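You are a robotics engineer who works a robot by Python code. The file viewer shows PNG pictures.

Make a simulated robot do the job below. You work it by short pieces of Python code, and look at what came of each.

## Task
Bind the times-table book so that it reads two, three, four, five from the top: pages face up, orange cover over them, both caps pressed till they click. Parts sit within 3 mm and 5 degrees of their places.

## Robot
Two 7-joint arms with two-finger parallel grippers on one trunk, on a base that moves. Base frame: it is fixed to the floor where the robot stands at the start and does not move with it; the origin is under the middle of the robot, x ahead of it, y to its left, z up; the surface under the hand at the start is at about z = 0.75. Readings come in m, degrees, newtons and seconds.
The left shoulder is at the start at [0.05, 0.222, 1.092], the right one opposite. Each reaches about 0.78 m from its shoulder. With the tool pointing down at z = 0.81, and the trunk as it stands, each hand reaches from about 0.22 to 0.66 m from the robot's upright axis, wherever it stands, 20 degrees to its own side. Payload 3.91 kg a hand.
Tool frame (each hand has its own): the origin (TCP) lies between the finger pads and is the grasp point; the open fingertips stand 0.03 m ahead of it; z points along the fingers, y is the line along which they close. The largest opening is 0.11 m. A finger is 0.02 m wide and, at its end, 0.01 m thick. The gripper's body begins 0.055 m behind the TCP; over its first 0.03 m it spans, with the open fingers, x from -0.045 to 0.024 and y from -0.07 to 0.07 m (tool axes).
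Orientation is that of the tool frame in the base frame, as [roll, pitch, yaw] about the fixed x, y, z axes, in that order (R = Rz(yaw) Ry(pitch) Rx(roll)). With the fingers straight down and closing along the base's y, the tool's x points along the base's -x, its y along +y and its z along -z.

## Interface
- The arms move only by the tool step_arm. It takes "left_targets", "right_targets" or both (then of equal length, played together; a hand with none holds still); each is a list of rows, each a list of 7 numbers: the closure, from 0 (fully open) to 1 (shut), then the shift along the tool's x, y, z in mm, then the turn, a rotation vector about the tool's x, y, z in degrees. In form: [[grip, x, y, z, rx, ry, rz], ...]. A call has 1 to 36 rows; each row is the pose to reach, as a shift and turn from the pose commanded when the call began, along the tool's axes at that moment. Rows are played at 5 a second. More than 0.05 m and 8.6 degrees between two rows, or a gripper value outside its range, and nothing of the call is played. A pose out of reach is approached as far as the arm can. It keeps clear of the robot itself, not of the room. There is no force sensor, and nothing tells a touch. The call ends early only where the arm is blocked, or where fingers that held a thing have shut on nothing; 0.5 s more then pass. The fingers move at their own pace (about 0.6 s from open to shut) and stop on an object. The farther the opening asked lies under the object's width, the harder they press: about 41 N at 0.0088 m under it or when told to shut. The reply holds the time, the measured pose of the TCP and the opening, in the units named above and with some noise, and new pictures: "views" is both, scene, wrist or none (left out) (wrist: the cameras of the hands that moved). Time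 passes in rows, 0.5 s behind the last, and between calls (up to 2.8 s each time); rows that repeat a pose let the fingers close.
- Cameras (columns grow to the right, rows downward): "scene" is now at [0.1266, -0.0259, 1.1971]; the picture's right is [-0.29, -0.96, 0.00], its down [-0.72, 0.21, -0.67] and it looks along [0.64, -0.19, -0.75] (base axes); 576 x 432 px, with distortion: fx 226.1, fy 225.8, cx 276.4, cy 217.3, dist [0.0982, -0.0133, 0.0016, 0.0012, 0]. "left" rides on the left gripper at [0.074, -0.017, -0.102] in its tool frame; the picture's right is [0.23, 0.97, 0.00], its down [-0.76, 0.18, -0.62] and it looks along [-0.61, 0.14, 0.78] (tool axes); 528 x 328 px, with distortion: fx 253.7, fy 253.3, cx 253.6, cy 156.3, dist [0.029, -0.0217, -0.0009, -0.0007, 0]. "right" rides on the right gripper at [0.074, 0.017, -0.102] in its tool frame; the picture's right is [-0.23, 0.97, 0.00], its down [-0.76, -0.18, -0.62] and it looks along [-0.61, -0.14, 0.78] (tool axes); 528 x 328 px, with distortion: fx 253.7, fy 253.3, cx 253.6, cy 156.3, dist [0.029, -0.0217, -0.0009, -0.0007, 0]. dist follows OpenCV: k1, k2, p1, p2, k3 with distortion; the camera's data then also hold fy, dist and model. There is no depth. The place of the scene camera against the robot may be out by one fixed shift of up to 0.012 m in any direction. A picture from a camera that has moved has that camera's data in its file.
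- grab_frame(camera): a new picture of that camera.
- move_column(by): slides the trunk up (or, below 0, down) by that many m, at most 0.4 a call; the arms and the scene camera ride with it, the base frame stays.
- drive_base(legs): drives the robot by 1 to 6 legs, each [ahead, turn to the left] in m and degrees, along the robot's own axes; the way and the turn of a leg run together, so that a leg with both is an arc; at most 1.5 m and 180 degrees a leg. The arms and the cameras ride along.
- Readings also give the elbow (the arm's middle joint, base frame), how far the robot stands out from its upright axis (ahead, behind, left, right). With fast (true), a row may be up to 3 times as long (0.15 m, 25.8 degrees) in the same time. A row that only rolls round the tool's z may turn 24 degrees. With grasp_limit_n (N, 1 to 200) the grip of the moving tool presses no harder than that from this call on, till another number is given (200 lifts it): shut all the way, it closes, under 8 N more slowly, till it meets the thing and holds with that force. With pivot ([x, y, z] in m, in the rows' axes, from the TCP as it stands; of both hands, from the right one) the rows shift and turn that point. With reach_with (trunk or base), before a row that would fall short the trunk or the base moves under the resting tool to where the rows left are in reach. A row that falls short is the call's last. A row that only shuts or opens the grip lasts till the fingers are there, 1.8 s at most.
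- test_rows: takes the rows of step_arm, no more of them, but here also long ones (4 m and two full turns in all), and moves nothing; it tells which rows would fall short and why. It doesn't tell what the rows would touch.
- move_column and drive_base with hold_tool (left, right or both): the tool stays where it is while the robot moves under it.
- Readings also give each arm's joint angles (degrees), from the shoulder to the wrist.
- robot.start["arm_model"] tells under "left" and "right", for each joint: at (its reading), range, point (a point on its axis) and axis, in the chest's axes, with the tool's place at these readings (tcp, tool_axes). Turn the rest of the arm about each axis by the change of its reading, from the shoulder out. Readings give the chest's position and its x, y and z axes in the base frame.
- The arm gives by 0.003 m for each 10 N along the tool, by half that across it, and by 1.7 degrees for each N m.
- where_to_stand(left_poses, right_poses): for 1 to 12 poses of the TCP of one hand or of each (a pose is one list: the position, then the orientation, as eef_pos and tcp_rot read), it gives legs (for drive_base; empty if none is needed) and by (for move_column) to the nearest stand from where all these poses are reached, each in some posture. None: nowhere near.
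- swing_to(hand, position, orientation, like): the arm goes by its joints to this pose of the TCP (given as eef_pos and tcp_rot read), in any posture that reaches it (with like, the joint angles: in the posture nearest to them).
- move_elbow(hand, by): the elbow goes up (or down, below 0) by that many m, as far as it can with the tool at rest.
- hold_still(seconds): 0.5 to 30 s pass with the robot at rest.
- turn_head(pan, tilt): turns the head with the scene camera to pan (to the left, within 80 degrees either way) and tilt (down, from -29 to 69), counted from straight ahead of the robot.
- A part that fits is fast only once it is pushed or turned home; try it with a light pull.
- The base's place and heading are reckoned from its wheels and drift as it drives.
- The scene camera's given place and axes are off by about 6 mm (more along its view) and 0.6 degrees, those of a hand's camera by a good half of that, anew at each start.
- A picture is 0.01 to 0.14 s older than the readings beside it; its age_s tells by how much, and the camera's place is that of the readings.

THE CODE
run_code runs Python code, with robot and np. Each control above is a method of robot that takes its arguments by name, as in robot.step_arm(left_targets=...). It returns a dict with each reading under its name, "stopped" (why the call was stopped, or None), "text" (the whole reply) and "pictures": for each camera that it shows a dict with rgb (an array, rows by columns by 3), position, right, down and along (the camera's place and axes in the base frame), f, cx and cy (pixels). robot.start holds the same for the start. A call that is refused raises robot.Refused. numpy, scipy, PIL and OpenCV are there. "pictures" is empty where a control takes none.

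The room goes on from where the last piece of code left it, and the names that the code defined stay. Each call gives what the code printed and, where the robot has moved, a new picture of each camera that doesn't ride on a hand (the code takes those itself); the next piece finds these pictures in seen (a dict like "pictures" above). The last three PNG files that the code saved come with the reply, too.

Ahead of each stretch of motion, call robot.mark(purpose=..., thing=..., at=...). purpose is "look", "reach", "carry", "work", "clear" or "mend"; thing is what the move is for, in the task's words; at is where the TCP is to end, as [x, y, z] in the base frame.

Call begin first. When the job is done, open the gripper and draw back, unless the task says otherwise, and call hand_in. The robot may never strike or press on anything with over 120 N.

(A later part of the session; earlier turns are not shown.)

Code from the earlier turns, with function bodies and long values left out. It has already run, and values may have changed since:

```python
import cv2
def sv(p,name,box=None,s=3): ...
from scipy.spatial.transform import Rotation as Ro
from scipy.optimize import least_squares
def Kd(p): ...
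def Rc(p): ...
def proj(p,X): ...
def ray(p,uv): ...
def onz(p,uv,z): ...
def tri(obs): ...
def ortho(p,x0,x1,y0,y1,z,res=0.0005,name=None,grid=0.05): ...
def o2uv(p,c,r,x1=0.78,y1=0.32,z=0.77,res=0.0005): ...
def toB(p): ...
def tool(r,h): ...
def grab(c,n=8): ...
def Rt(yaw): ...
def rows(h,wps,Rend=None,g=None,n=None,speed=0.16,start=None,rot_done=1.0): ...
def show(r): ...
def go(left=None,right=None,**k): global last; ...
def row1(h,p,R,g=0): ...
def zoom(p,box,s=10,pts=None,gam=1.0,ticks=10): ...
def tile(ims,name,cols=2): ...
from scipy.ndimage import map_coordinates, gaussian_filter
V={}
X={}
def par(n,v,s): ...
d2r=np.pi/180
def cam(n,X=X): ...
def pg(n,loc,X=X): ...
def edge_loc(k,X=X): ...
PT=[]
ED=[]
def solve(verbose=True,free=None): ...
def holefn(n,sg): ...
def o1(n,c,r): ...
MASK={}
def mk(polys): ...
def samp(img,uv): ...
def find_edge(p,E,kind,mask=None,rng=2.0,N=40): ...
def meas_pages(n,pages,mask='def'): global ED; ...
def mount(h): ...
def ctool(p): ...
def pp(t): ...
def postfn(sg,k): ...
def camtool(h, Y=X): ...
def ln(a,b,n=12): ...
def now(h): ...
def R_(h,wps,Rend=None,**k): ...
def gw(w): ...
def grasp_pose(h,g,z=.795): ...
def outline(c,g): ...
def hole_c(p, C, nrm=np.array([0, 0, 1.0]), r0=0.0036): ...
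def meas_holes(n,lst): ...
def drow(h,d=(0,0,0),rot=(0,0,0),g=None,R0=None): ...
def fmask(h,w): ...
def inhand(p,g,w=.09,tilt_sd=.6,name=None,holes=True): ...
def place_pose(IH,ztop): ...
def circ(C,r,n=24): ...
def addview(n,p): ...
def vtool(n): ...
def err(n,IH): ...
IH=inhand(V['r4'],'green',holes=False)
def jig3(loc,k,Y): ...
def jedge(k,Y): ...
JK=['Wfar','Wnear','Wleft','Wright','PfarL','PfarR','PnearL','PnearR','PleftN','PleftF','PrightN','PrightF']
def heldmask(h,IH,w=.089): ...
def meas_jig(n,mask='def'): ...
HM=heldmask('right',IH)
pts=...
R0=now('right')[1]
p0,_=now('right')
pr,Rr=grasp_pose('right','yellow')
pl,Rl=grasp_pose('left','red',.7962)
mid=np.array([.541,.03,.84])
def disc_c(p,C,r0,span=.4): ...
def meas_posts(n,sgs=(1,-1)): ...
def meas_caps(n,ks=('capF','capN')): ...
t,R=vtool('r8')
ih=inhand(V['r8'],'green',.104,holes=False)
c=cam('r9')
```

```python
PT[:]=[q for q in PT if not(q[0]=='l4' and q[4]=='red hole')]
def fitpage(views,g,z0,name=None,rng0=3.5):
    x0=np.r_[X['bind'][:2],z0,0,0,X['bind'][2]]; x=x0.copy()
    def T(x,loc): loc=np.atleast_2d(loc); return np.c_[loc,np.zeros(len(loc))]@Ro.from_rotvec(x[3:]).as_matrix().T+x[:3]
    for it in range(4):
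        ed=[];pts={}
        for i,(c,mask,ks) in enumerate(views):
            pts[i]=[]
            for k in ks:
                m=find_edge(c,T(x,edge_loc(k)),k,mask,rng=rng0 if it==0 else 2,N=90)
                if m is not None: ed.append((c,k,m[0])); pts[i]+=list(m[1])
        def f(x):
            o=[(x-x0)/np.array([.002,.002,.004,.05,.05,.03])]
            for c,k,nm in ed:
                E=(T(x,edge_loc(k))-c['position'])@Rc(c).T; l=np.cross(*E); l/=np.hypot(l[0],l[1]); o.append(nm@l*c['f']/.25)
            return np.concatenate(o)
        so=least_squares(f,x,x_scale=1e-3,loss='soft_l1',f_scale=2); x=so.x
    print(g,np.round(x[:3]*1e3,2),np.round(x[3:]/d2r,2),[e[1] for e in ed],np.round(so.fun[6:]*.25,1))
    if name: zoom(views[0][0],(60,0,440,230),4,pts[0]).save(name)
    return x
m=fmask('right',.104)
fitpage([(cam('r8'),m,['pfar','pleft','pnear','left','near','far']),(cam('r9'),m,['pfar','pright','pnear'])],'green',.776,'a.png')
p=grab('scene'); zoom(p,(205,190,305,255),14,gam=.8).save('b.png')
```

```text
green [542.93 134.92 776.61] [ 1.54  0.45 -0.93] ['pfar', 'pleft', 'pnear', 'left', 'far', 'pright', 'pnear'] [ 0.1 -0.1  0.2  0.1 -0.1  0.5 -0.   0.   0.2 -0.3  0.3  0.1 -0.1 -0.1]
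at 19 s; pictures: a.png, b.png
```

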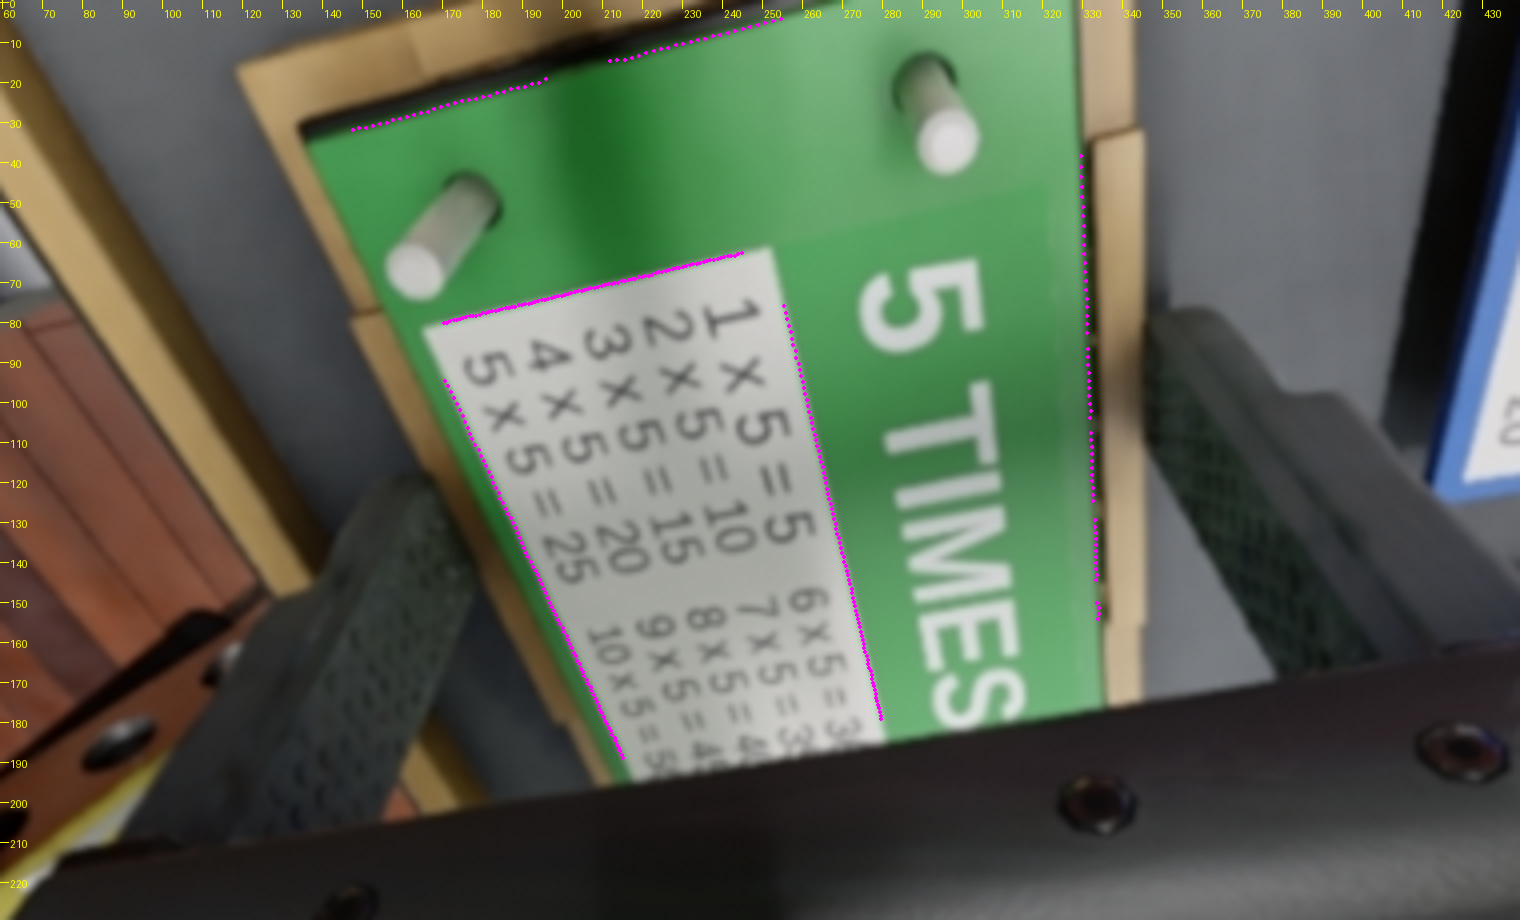

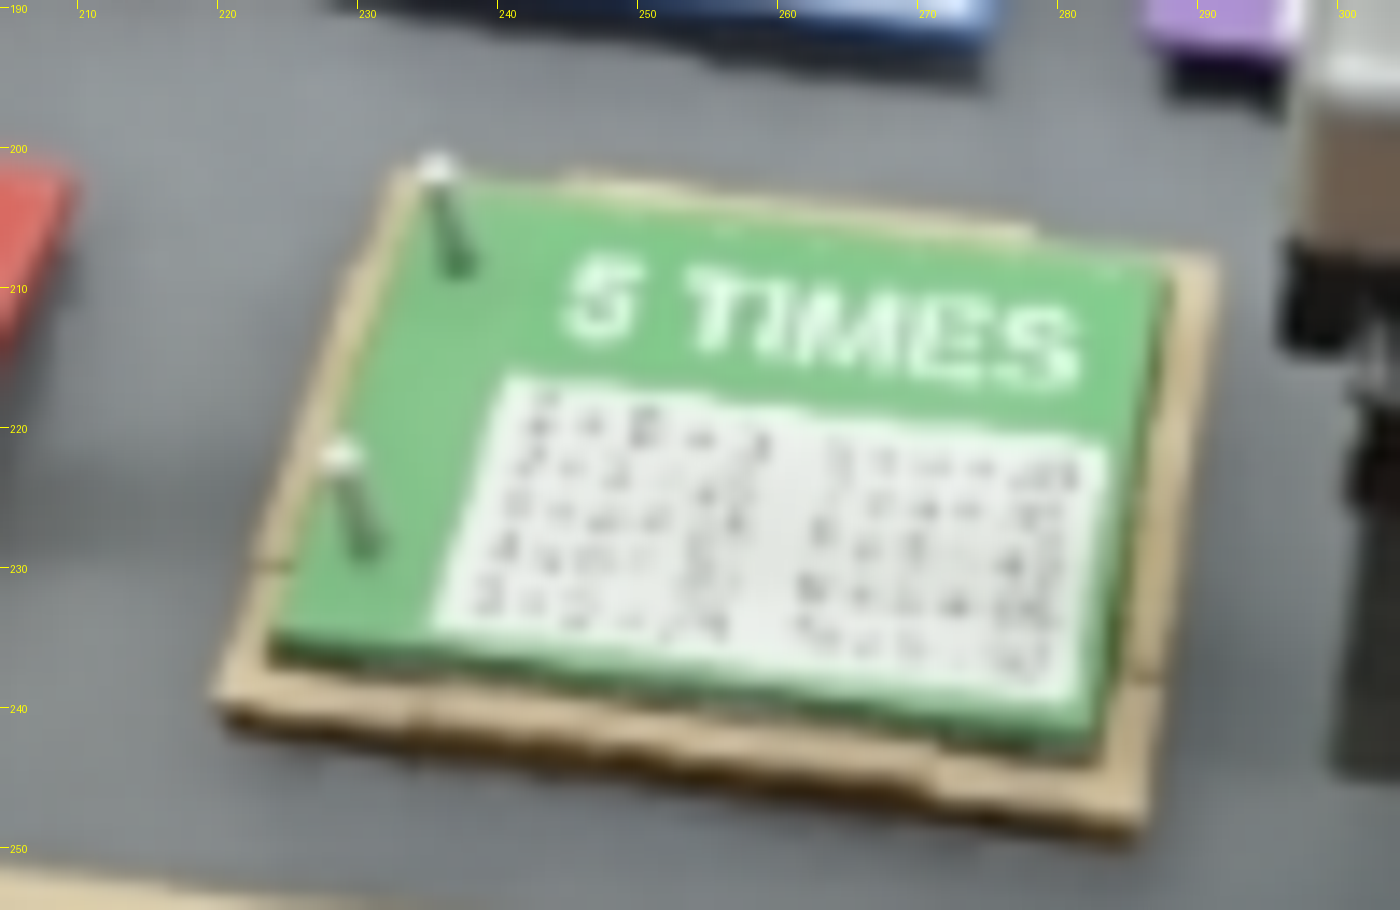

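```python
addview('s2',grab('scene',12))
meas_jig('s2',None); meas_pages('s2',['blue','yellow'],None)
solve(['v_s2'],['v_s2'])
c=cam('s2')
def scene_z(c,z0,ks=('pfar',)):
    for k in ks:
        E=pg('bind',edge_loc(k)); E[:,2]=z0; m=find_edge(c,E,k,None,rng=2,N=60)
        if m is None: print(k,'none'); continue
        for nm in m[0]:
            d=nm@Rc(c); dirn=(E[1]-E[0]); nrm=np.array([-dirn[1],dirn[0],0]); t=(E[0]-c['position'])@nrm/(d@nrm); print(k,c['position']+t*d)
scene_z(c,.776,('pfar','pleft'))
```

```text
cost 47.189986954639416 n 570
v_s2 [-0.01  0.21  0.02  0.04 -0.11 -0.82] +- [0.75 0.73 0.56 1.29 1.33 1.06]
  big ('r4', 'post', 0.5) [-1.37  0.06]
  big ('s0', 'orange far', 0.3) [-0.8  -0.38]
pfar [0.5496 0.1486 0.7765]
pfar [0.5491 0.1004 0.7765]
pleft [0.5128 0.1738 0.7785]
pleft [0.5363 0.1736 0.7783]
at 19 s; pictures: none, as the robot has not moved
```

```python
robot.mark(purpose="reach",thing="four-times page",at=toB(pl))
r=go(left=[drow('left',(.001,0,0),(0,0,-.2),g=gw(.096)),drow('left',(.001,0,0),(0,0,-.2),g=gw(.078))],grasp_limit_n=20)
p=grab('left'); IH=inhand(p,'red',name='a.png',holes=False); HELD0=p
assert .086<r['left_gripper_width']<.091
pt,Rg=place_pose(IH,.811); p0,_=now('left'); pp((pt,Rg)); d=pt-p0
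pr,Rr=grasp_pose('right','yellow',.7975); q0,_=now('right')
robot.mark(purpose="carry",thing="four-times page",at=toB(pt))
w=[p0+[0,0,.015],np.r_[(p0+.15*d)[:2],.841],np.r_[(p0+.55*d)[:2],.848],np.r_[(p0+.96*d)[:2],.843],pt]
r=go(left=R_('left',w,Rg,n=11),right=R_('right',[np.r_[(.3*q0+.7*pr)[:2],.836],pr+[0,.003,.018],pr],Rr,n=11))
addview('l5',grab('left')); pp(ctool(V['l5'])); inhand(V['l5'],'red',holes=False)
c=cam('l5'); pts=np.concatenate([proj(c,circ(postfn(s,1)(X),.003)) for s in(1,-1)]+[outline(c,'blue'),outline(c,'orange')])
zoom(c,(0,0,528,240),3,pts).save('b.png')
```

```text
left [0.546  0.3317 0.7957] yaw -93.90 z [-0.0021 -0.0051 -1.    ] w 0.0894 [95.4, 60.3, -117.2, 108.3, -94.5, 67.7, -45.3]
right [0.5389 0.0301 0.8355] yaw 90.30 z [ 0.0035  0.0035 -1.    ] w 0.1042 [80.0, 18.3, -90.4, 99.0, -100.1, 87.8, -9.8]
t 20.1 stopped None chest [0.1478, -0.0112, 1.0902] [0.1458, -0.0064, -24.0]
in hand [ 7.99  0.28 24.56] [ 0.15  0.09 -0.15] edges ['near', 'far', 'left', 'pfar', 'pleft', 'pnear'] res [ 0.  -0.1 -0.1  0.   0.1  0.  -0.1  0.  -0.1 -0.1  0.1 -0. ] r []
[0.5432 0.1427 0.8355] yaw -90.41 [ 0.0016 -0.0026 -1.    ]
left [0.5434 0.1433 0.8366] yaw -90.60 z [-0.0035 -0.0017 -1.    ] w 0.0891 [95.3, 31.0, -109.4, 107.0, -90.3, 72.6, -15.0]
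right [ 0.54   -0.1259  0.7967] yaw 90.30 z [-0.0035  0.0017 -1.    ] w 0.1042 [75.3, 45.5, -92.5, 109.0, -103.8, 81.1, -25.9]
t 22.8 stopped None chest [0.146, -0.0115, 1.0927] [0.1458, -0.0064, -24.0]
[0.544  0.1422 0.8353] yaw -90.69 [-0.0016 -0.0031 -1.    ]
in hand [ 8.04  0.26 24.5 ] [ 0.01  0.07 -0.11] edges ['near', 'far', 'left', 'pfar', 'pleft', 'pnear'] res [ 0.1 -0.2 -0.2  0.   0.4  0.1 -0.   0.1 -0.2 -0.2  0.1 -0. ] r []
at 23 s; pictures: scene, a.png, b.png
```

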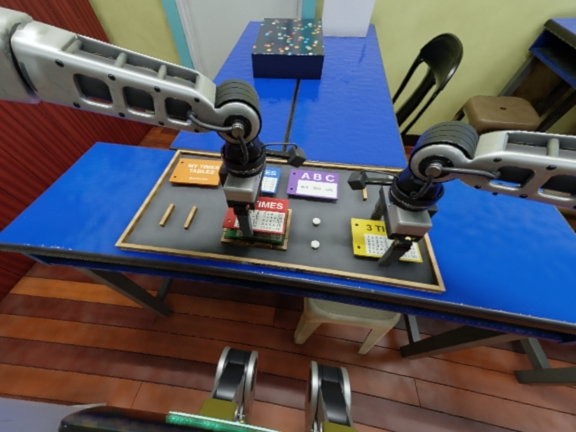

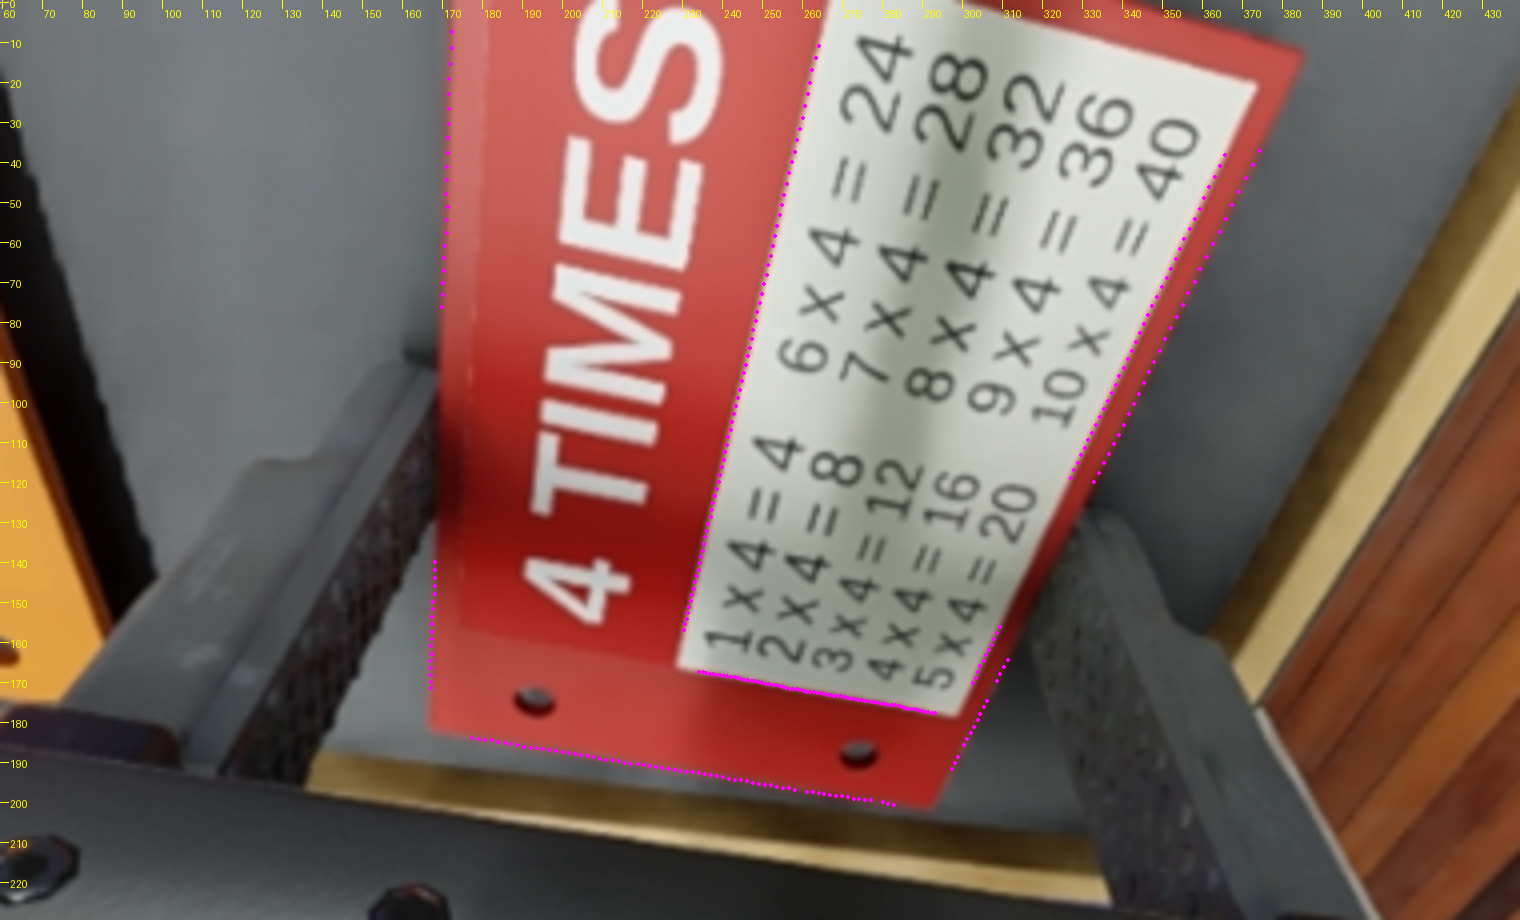

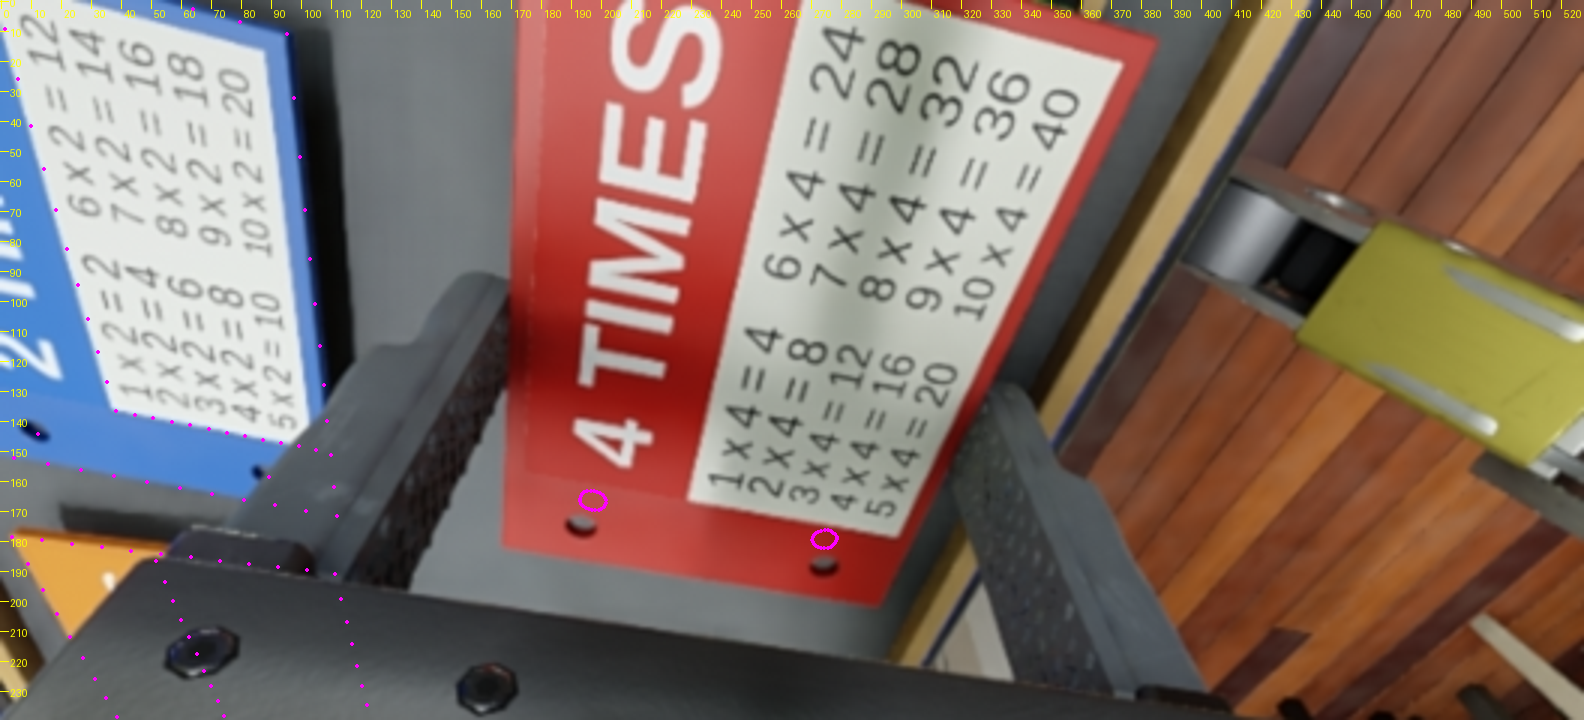

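```python
c=cam('l2'); print(onz(c,[(1192/3,2/3),(885/3,655/3)],.767)); print(onz(cam('r9'),[(255/3,2/3),(440/3,350/3)],.767))
a=onz(c,[(1192/3,2/3),(885/3,655/3)],.767)
sl=(a[1,0]-a[0,0])/(a[1,1]-a[0,1]); par('rim',[a[0,0]+sl*(.13-a[0,1]),.0105,.767],[.003,.01,.005])
def rimE(Y,v0,v1): u,s,z=Y['rim']; return np.array([[u+s*(v-.13),v,z] for v in(v0,v1)])
def meas_rim(n,mask):
    ED[:]=[e for e in ED if not(e[0]==n and e[4]=='rim')]
    p=cam(n); v=p['position'][1]; s=1 if p['cam']=='left' else -1; v0,v1=np.clip([v-s*.02,v+s*.17],-.21,.40)
    m=find_edge(p,rimE(X,v0,v1),'rim',mask,rng=2.2,N=80)
    if m is None: print(n,'no rim'); return []
    ED.append((n,(lambda Y:rimE(Y,v0,v1)),m[0],.3,'rim')); return list(m[1])
HL_=heldmask('left',IH)
for it in range(2):
    for n,m in [('l2',fmask('left',.11)),('l3',fmask('left',.104)),('l4',fmask('left',.104)),('r8',fmask('right',.104)),('r9',fmask('right',.104)),('r4',HM),('r6',HM),('r7',HM)]: meas_rim(n,m)
    pts=meas_pages('l5',['blue'],HL_)+meas_rim('l5',HL_)
    solve(False,['rim','v_l5'])
solve(['rim','v_l5','bind','zb','m_left','blue'])
IH=inhand(V['l5'],'red',holes=False,tilt_sd=.3)
print(err('l5',IH))
zoom(V['l5'],(0,0,528,240),3,pts).save('b.png')
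def scene_check(sn,n,IH,pages,ks=('pleft','pright','pnear','left')):
    addview(sn,grab('scene',12)); c0=cam('s2'); 
    # align to the earlier scene view by the tray's fixed corners
    A=cv2.cvtColor(V['s2']['rgbf'],cv2.COLOR_RGB2GRAY); B=cv2.cvtColor(V[sn]['rgbf'],cv2.COLOR_RGB2GRAY)
    for (x,y),z in [((121,243),.767),((441,288),.767),((284,248),.766),((222,241),.766)]:
        W=np.array([[1,0,x-5.],[0,1,y-2.]],np.float32)
        try:
            cc,W=cv2.findTransformECC(A[y-2:y+8,x-5:x+6].copy(),B,W,cv2.MOTION_TRANSLATION,(3,50,1e-5),None,1)
            d=W[:,2]-[x-5,y-2]; print('patch',x,y,round(cc,3),d)
            if cc>.95: Q=onz(c0,[(x,y)],z); PT.append((sn,(lambda Y,Q=Q:Q),np.array([x,y])+d,.15,'patch'))
        except cv2.error: pass
    solve(False,['v_'+sn]); c=cam(sn); t,R=vtool(n); pts=[]
    for k in ks:
        E=(np.c_[edge_loc(k),[0,0]]@IH[1].T+IH[0])@R.T+t; m=find_edge(c,E,k,None,rng=1.5,N=40)
        if m is None: continue
        Q=onz(c,m[1],E[:,2].mean()); dirn=(E[1]-E[0])/np.linalg.norm(E[1]-E[0]); d=(Q-E[0]); d=d-np.outer(d@dirn,dirn); print('scene seen - model',k,np.round(d.mean(0)[:2]*1e3,2)); pts+=list(m[1])
    zoom(c,(205,185,305,255),14,pts).save('c.png')
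scene_check('s3','l5',IH,[])
```

```text
[[0.449  0.1198 0.767 ]
 [0.452  0.396  0.767 ]]
[[0.454  0.1038 0.767 ]
 [0.4522 0.0251 0.767 ]]
l2 no rim
r9 no rim
r4 no rim
r9 no rim
r4 no rim
r6 no rim
cost 69.56684366935157 n 774
m_left [ 2.72 -3.72 -0.07 -1.63  1.76 -0.17] +- [0.31 0.47 0.66 1.66 1.54 1.45]
blue [686.61 169.52 -46.5 ] +- [0.41 0.38 2.01]
bind [543.05 134.85  -9.63] +- [0.34 0.36 2.18]
zb [771.38 800.74] +- [1.02 0.8 ]
v_l5 [ 0.98 -0.49 -0.24 -1.36 -0.07 -2.94] +- [0.45 0.5  0.48 1.78 1.64 1.57]
rim [444.08  17.   759.54] +- [0.73 2.44 1.16]
  big ('r4', 'post', 0.5) [-1.34  0.1 ]
  big ('s0', 'orange far', 0.3) [-0.81 -0.39]
in hand [ 8.04  0.27 24.29] [ 0.05  0.03 -0.09] edges ['near', 'far', 'left', 'pfar', 'pleft', 'pnear'] res [ 0.1 -0.2 -0.2  0.1  0.3  0.1 -0.1  0.1 -0.2 -0.2  0.1 -0. ] r []
[0.5431 0.1416 0.8353] yaw -90.56 [-0.     -0.0014 -1.    ]
post - hole bottom 1 [ 0.21  1.34 -6.24]
post - hole bottom -1 [ 0.21  1.24 -6.27]
(array([ 0.0002,  0.0013, -0.0063]), np.float64(0.10414754201015043))
patch 121 243 0.969 [1.4211 0.6839]
patch 441 288 0.993 [-1.1791  0.6148]
patch 284 248 0.84 [0.685  0.4943]
scene seen - model pleft [0.02 1.4 ]
scene seen - model pright [0.01 0.47]
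scene seen - model pnear [-1.04  0.01]
scene seen - model left [0.01 0.93]
at 23 s; pictures: b.png, c.png
```

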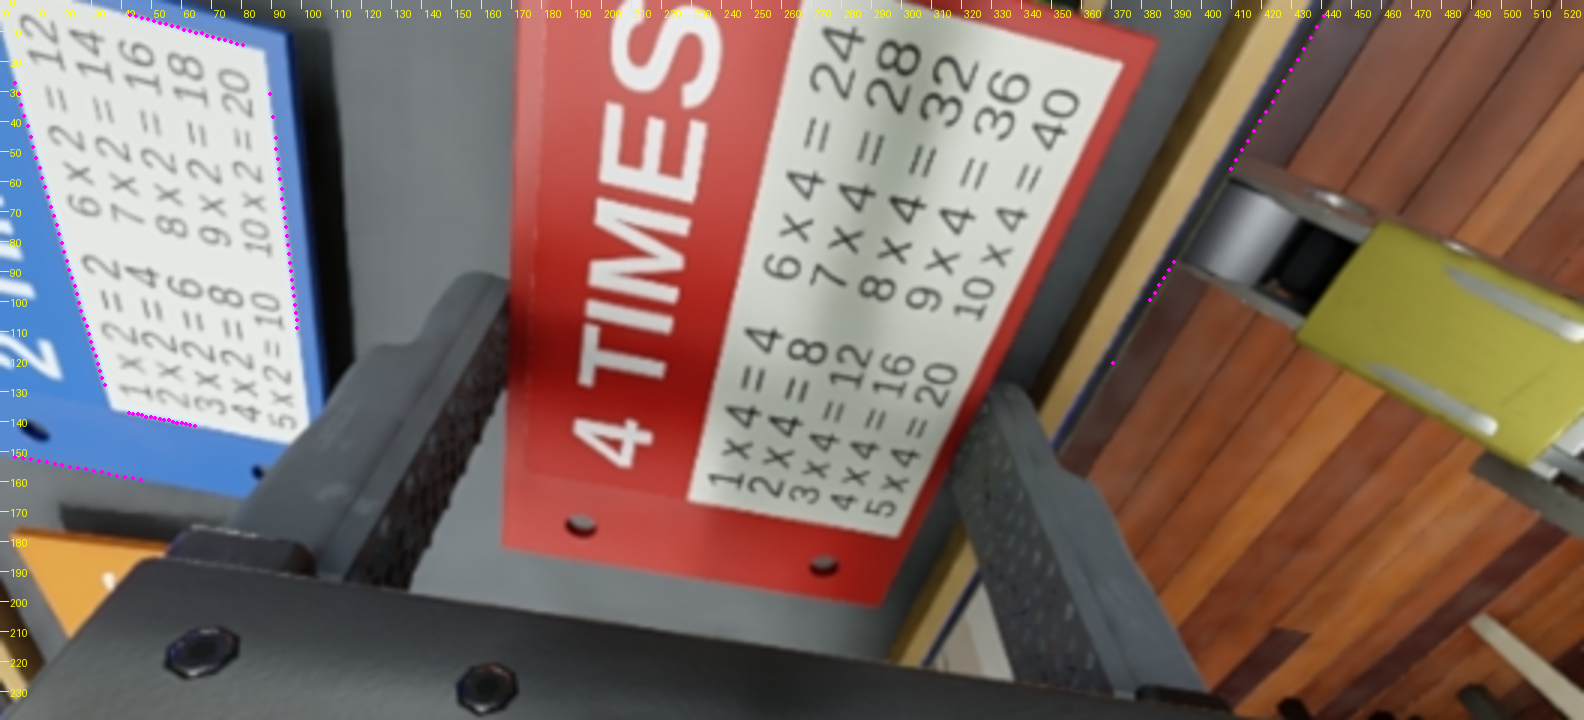

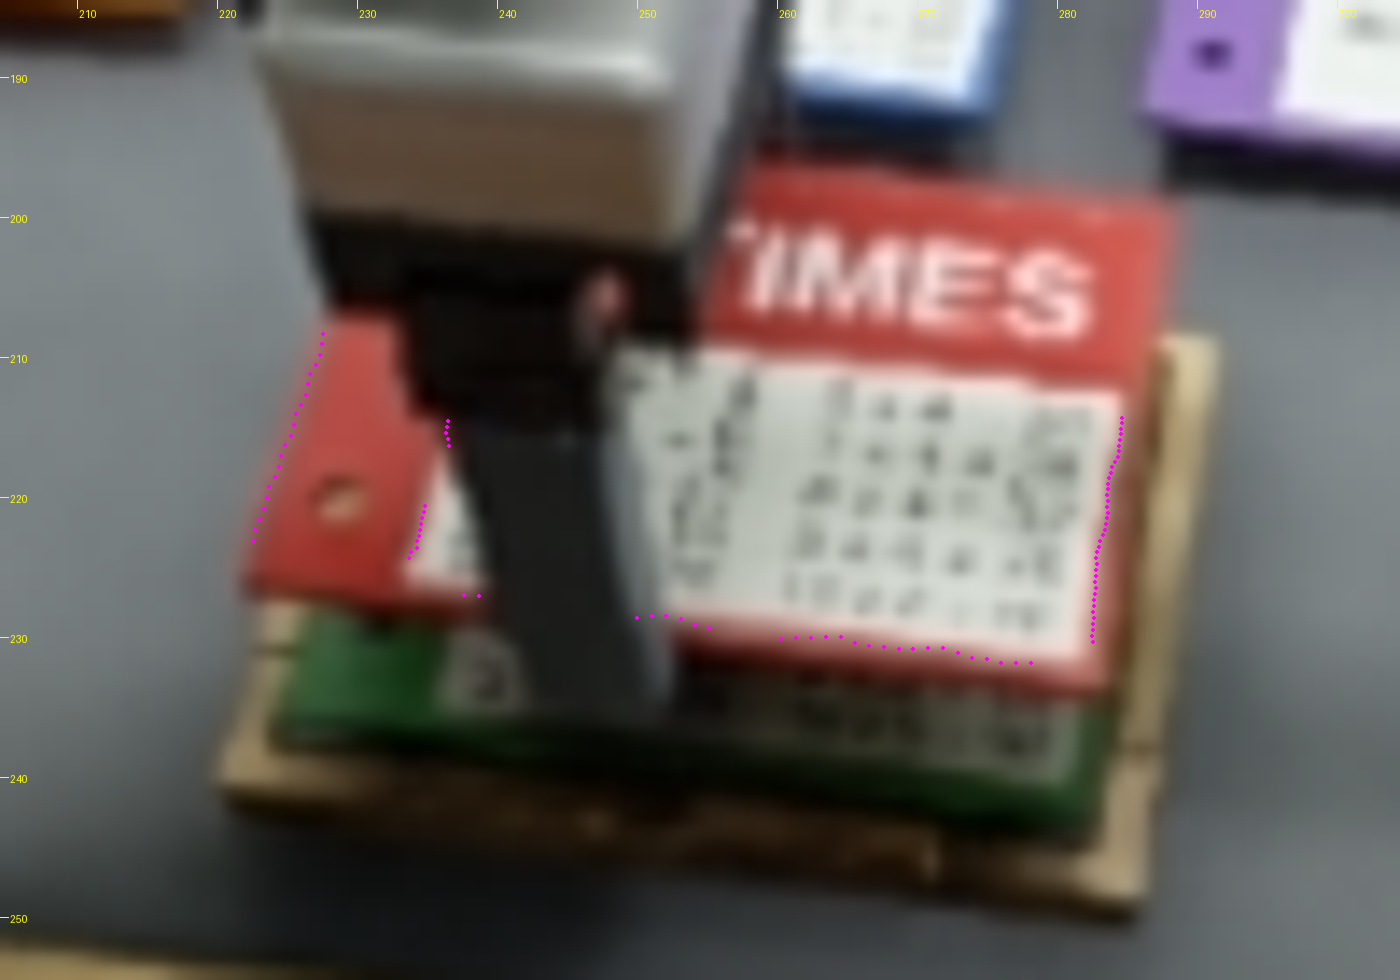

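```python
ED[:]=[e for e in ED if e[4]!='rim']
PT[:]=[q for q in PT if q[4]!='patch']
solve(['v_l5','bind','zb','m_left','blue'])
print(err('l5',IH))
def meas_rim(n,mask):
    ED[:]=[e for e in ED if not(e[0]==n and e[4]=='rim')]
    p=cam(n); v=p['position'][1]; s=1 if p['cam']=='left' else -1; v0,v1=np.clip([v-s*.02,v+s*.17],-.21,.39)
    sm=gaussian_filter(p['rgbf'],(.6,.6,0)); pts=[]
    for vv in np.linspace(v0,v1,70):
        uv=proj(p,np.c_[np.linspace(.460,.442,181),np.full(181,vv),np.full(181,.767)])
        if uv[:,1].min()<3 or uv[:,1].max()>320 or mask[uv[:,1].astype(int),uv[:,0].astype(int)].any(): continue
        I=samp(sm,uv)[:,1]; g=gaussian_filter(np.gradient(I),3); k=g.argmin()
        if I[max(0,k-20)]>90: pts.append(uv[k])
    pts=np.array(pts)
    if len(pts)<10: print(n,'no rim'); return []
    K,d=Kd(p); nm=cv2.undistortPointsIter(pts.reshape(-1,1,2),K,d,None,None,(3,50,1e-9)).reshape(-1,2); keep=np.ones(len(nm),bool)
    for it in range(5):
        m=nm[keep].mean(0); vt=np.linalg.svd(nm[keep]-m)[2]; res=(nm-m)@vt[1]*p['f']; keep=np.abs(res)<max(.25,3*np.median(np.abs(res)))
    t=(nm[keep]-m)@vt[0]; print(n,'rim',keep.sum(),round(res[keep].std(),2),onz(p,pts[keep][[0,-1]],.767)[:,:2].ravel())
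    ED.append((n,(lambda Y:rimE(Y,v0,v1)),np.c_[np.array([m-t.std()*vt[0],m+t.std()*vt[0]]),[1,1]],.3,'rim')); return list(pts[keep])
for n,m in [('l2',fmask('left',.11)),('l3',fmask('left',.104)),('l4',fmask('left',.104)),('r8',fmask('right',.104)),('r9',fmask('right',.104)),('r4',HM),('r6',HM),('r7',HM)]: meas_rim(n,m)
pts=meas_rim('l5',HL_)
par('rim',[.451,.0105,.767],[.003,.01,.005])
solve(['rim','v_l5','bind','zb','m_left','blue'])
IH=inhand(V['l5'],'red',holes=False,tilt_sd=.3)
print(err('l5',IH))
zoom(V['l5'],(0,0,528,240),3,pts).save('b.png')
```

```text
cost 64.56218502575871 n 768
m_left [ 2.63 -3.72 -0.01 -1.38  2.34  0.3 ] +- [0.31 0.48 0.66 1.68 1.57 1.47]
blue [686.6  169.52 -46.64] +- [0.41 0.38 2.02]
bind [543.   134.8   -9.85] +- [0.34 0.36 2.19]
zb [771.15 800.43] +- [1.03 0.81]
v_l5 [ 1.12 -0.03 -0.77 -0.83  0.97 -0.99] +- [0.46 0.57 0.57 1.8  1.78 1.85]
  big ('r4', 'post', 0.5) [-1.34  0.08]
  big ('s0', 'orange far', 0.3) [-0.81 -0.39]
[0.5428 0.1416 0.8359] yaw -90.61 [-0.0019 -0.0023 -1.    ]
post - hole bottom 1 [ 0.44  1.42 -7.1 ]
post - hole bottom -1 [ 0.44  1.29 -7.23]
(array([ 0.0004,  0.0014, -0.0072]), np.float64(0.14189964712728992))
l2 rim 39 0.16 [0.4514 0.1238 0.4531 0.2284]
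l3 rim 49 0.09 [0.4539 0.2933 0.455  0.3826]
l4 rim 35 0.07 [0.4538 0.2551 0.4546 0.3329]
r8 rim 27 0.11 [0.4534 0.2184 0.4524 0.1468]
r9 rim 32 0.14 [ 0.4516  0.0987  0.4497 -0.061 ]
r4 rim 28 0.12 [0.4532 0.216  0.4516 0.1361]
r6 rim 28 0.11 [0.4532 0.2155 0.4521 0.1412]
r7 rim 29 0.08 [0.4533 0.2185 0.4523 0.1414]
l5 rim 29 0.15 [0.4507 0.0662 0.4516 0.1461]
cost 65.796826765046 n 786
m_left [ 2.69 -3.72  0.02 -1.38  2.    0.08] +- [0.31 0.47 0.66 1.61 1.53 1.43]
blue [686.61 169.52 -46.61] +- [0.41 0.38 2.01]
bind [543.   134.82  -9.68] +- [0.34 0.36 2.17]
zb [771.17 800.51] +- [1.02 0.8 ]
v_l5 [ 1.09 -0.23 -0.48 -0.93  0.34 -1.68] +- [0.45 0.5  0.47 1.77 1.62 1.55]
rim [450.95  12.93 765.52] +- [0.65 1.9  1.1 ]
  big ('r4', 'post', 0.5) [-1.33  0.07]
  big ('s0', 'orange far', 0.3) [-0.81 -0.39]
in hand [ 8.02  0.29 24.42] [ 0.04  0.03 -0.1 ] edges ['near', 'far', 'left', 'pfar', 'pleft', 'pnear'] res [ 0.1 -0.2 -0.2  0.1  0.3  0.1 -0.1  0.1 -0.2 -0.2  0.1 -0. ] r []
[0.5429 0.1416 0.8356] yaw -90.60 [-0.001 -0.002 -1.   ]
post - hole bottom 1 [ 0.32  1.35 -6.58]
post - hole bottom -1 [ 0.32  1.2  -6.67]
(array([ 0.0003,  0.0013, -0.0066]), np.float64(0.1483344891234396))
at 23 s; pictures: b.png
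```

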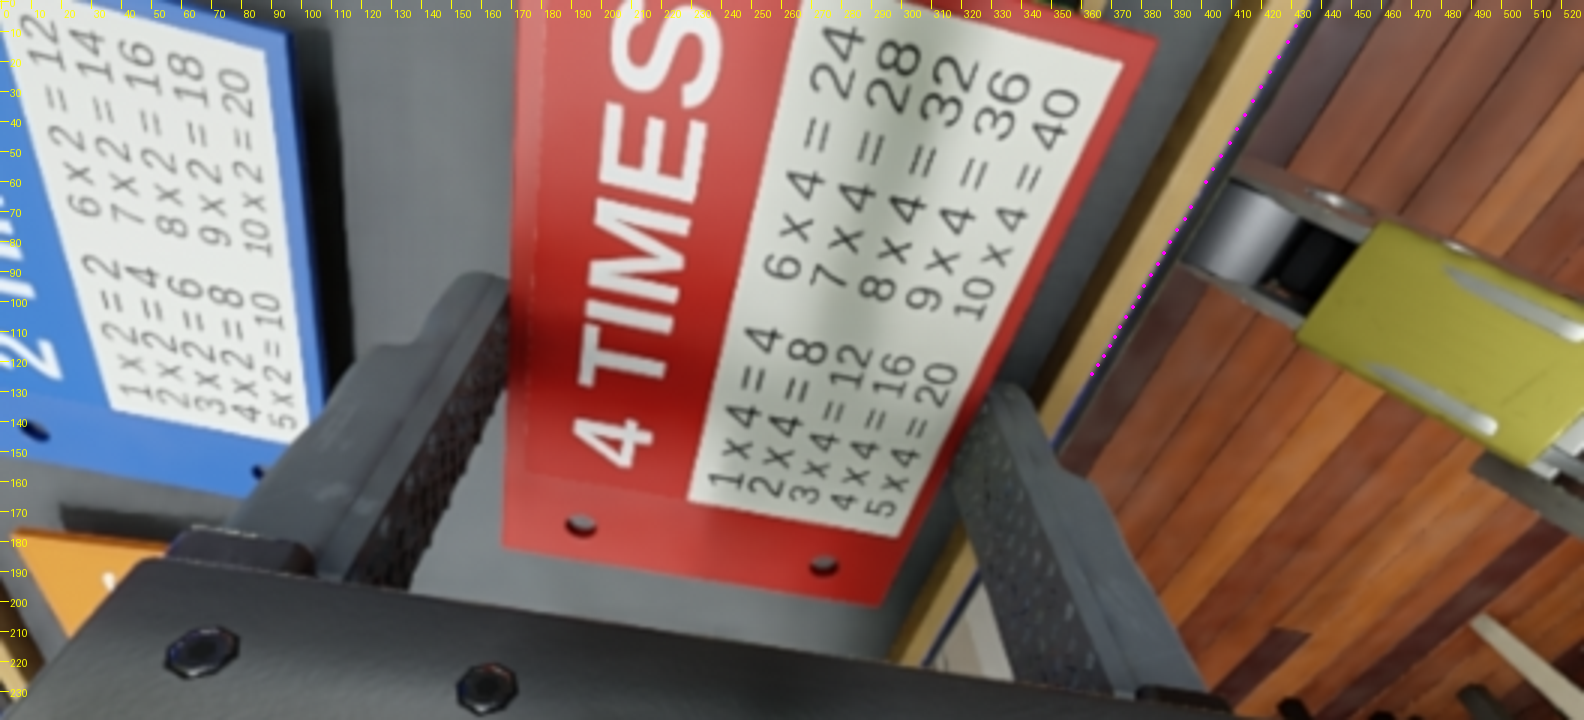

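```python
robot.mark(purpose="carry",thing="four-times page",at=toB([.5432,.1428,.807]))
r=go(left=[drow('left',(.0003,.0011,-.003)),drow('left',(.0003,.0011,-.006))])
def locL(n,pages,IH,g):
    addview(n,grab('left')); pp(ctool(V[n])); m=heldmask('left',IH)
    meas_rim(n,m); solve(False,['v_'+n])
    for it in range(3): meas_pages(n,pages,m); solve(False,['v_'+n])
    print([e[4] for e in ED if e[0]==n])
    inhand(V[n],g,holes=False,tilt_sd=1); e=err(n,IH); print(e)
    c=cam(n); pts=np.concatenate([proj(c,circ(postfn(s,1)(X),.003,16)) for s in(1,-1)])
    tile([zoom(c,(175,155,295,205),12,pts,gam=.8),zoom(c,(175,155,295,205),12,gam=.8)],'b.png',1); return e
locL('l6',['blue'],IH,'red')
```

```text
left [0.5436 0.1443 0.8292] yaw -90.20 z [-0.0035 -0.0017 -1.    ] w 0.0891 [94.6, 31.0, -109.8, 106.6, -91.0, 72.1, -14.8]
right [ 0.5399 -0.126   0.7965] yaw 90.30 z [-0.0035  0.0017 -1.    ] w 0.1042 [75.2, 45.5, -92.5, 109.0, -103.9, 81.1, -25.9]
t 23.6 stopped None chest [0.1461, -0.0115, 1.0927] [0.1458, -0.0064, -24.0]
[0.5438 0.1436 0.83  ] yaw -90.24 [-0.0004 -0.0036 -1.    ]
l6 rim 30 0.13 [0.4503 0.0685 0.4514 0.1511]
['rim', 'blue left', 'blue pfar', 'blue pleft', 'blue pnear', 'blue pright']
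in hand [ 8.06  0.27 24.41] [ 0.07  0.07 -0.1 ] edges ['near', 'far', 'left', 'pfar', 'pleft', 'pnear'] res [ 0.1 -0.2 -0.2  0.   0.4  0.1 -0.   0.1 -0.2 -0.2  0.1 -0. ] r []
[0.544  0.143  0.8294] yaw -90.15 [ 0.0006 -0.003  -1.    ]
post - hole bottom 1 [-0.47 -0.26 -0.41]
post - hole bottom -1 [-0.46  0.04 -0.41]
(array([-0.0005, -0.0001, -0.0004]), np.float64(-0.30902155567575845))
at 24 s; pictures: scene, b.png
```

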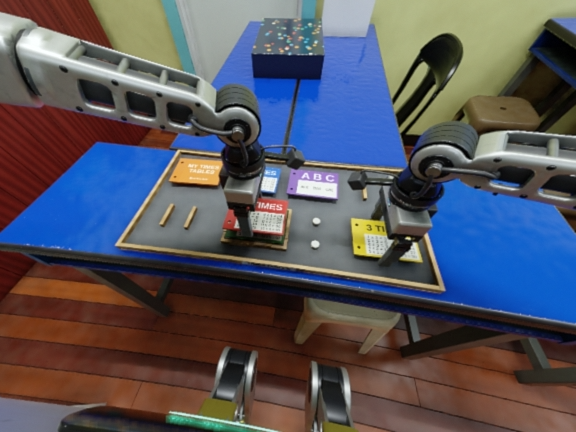

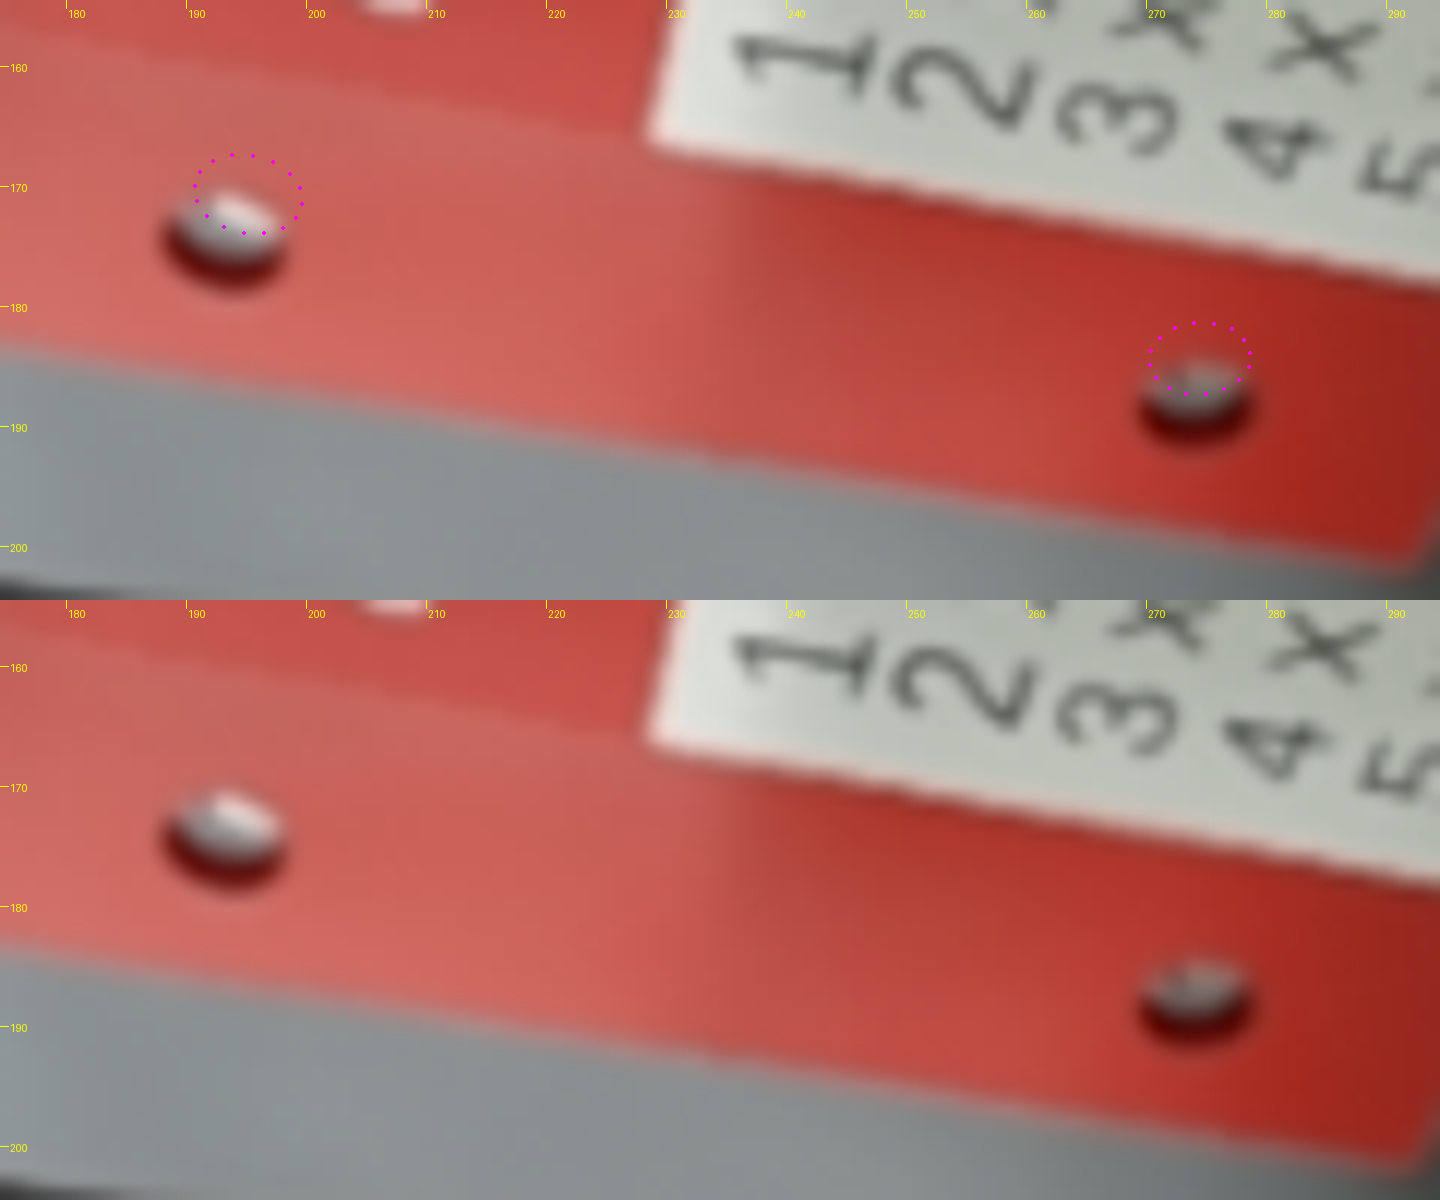

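```python
R0=now('left')[1]
r=go(left=[drow('left',(-.0007,-.0002,-z),(0,0,-.1),R0=R0) for z in(.0005,.003,.0065)])
locL('l7',['blue'],IH,'red')
```

```text
left [0.5448 0.144  0.8239] yaw -90.60 z [ 0. -0. -1.] w 0.0891 [94.0, 30.8, -110.2, 106.3, -91.8, 71.6, -14.9]
right [ 0.54   -0.1259  0.7965] yaw 90.30 z [-0.0035  0.0017 -1.    ] w 0.1042 [75.3, 45.5, -92.5, 109.0, -103.9, 81.1, -25.9]
t 24.5 stopped None chest [0.1461, -0.0115, 1.0927] [0.1458, -0.0064, -24.0]
[0.5435 0.1431 0.8242] yaw -90.48 [-0.0012 -0.0007 -1.    ]
l7 rim 27 0.11 [0.45   0.0676 0.451  0.1502]
['rim', 'blue left', 'blue pfar', 'blue pleft', 'blue pnear', 'blue pright']
in hand [ 8.02  0.27 24.37] [ 0.    0.02 -0.07] edges ['near', 'far', 'left', 'pfar', 'pleft', 'pnear'] res [ 0.1 -0.2 -0.1 -0.   0.3  0.1 -0.   0.1 -0.2 -0.1  0.1 -0. ] r []
[0.5438 0.143  0.8232] yaw -90.43 [ 0.0003  0.0003 -1.    ]
post - hole bottom 1 [-0.43 -0.19  5.65]
post - hole bottom -1 [-0.43 -0.17  5.63]
(array([-0.0004, -0.0002,  0.0056]), np.float64(-0.026079719052347308))
at 25 s; pictures: scene, b.png
```

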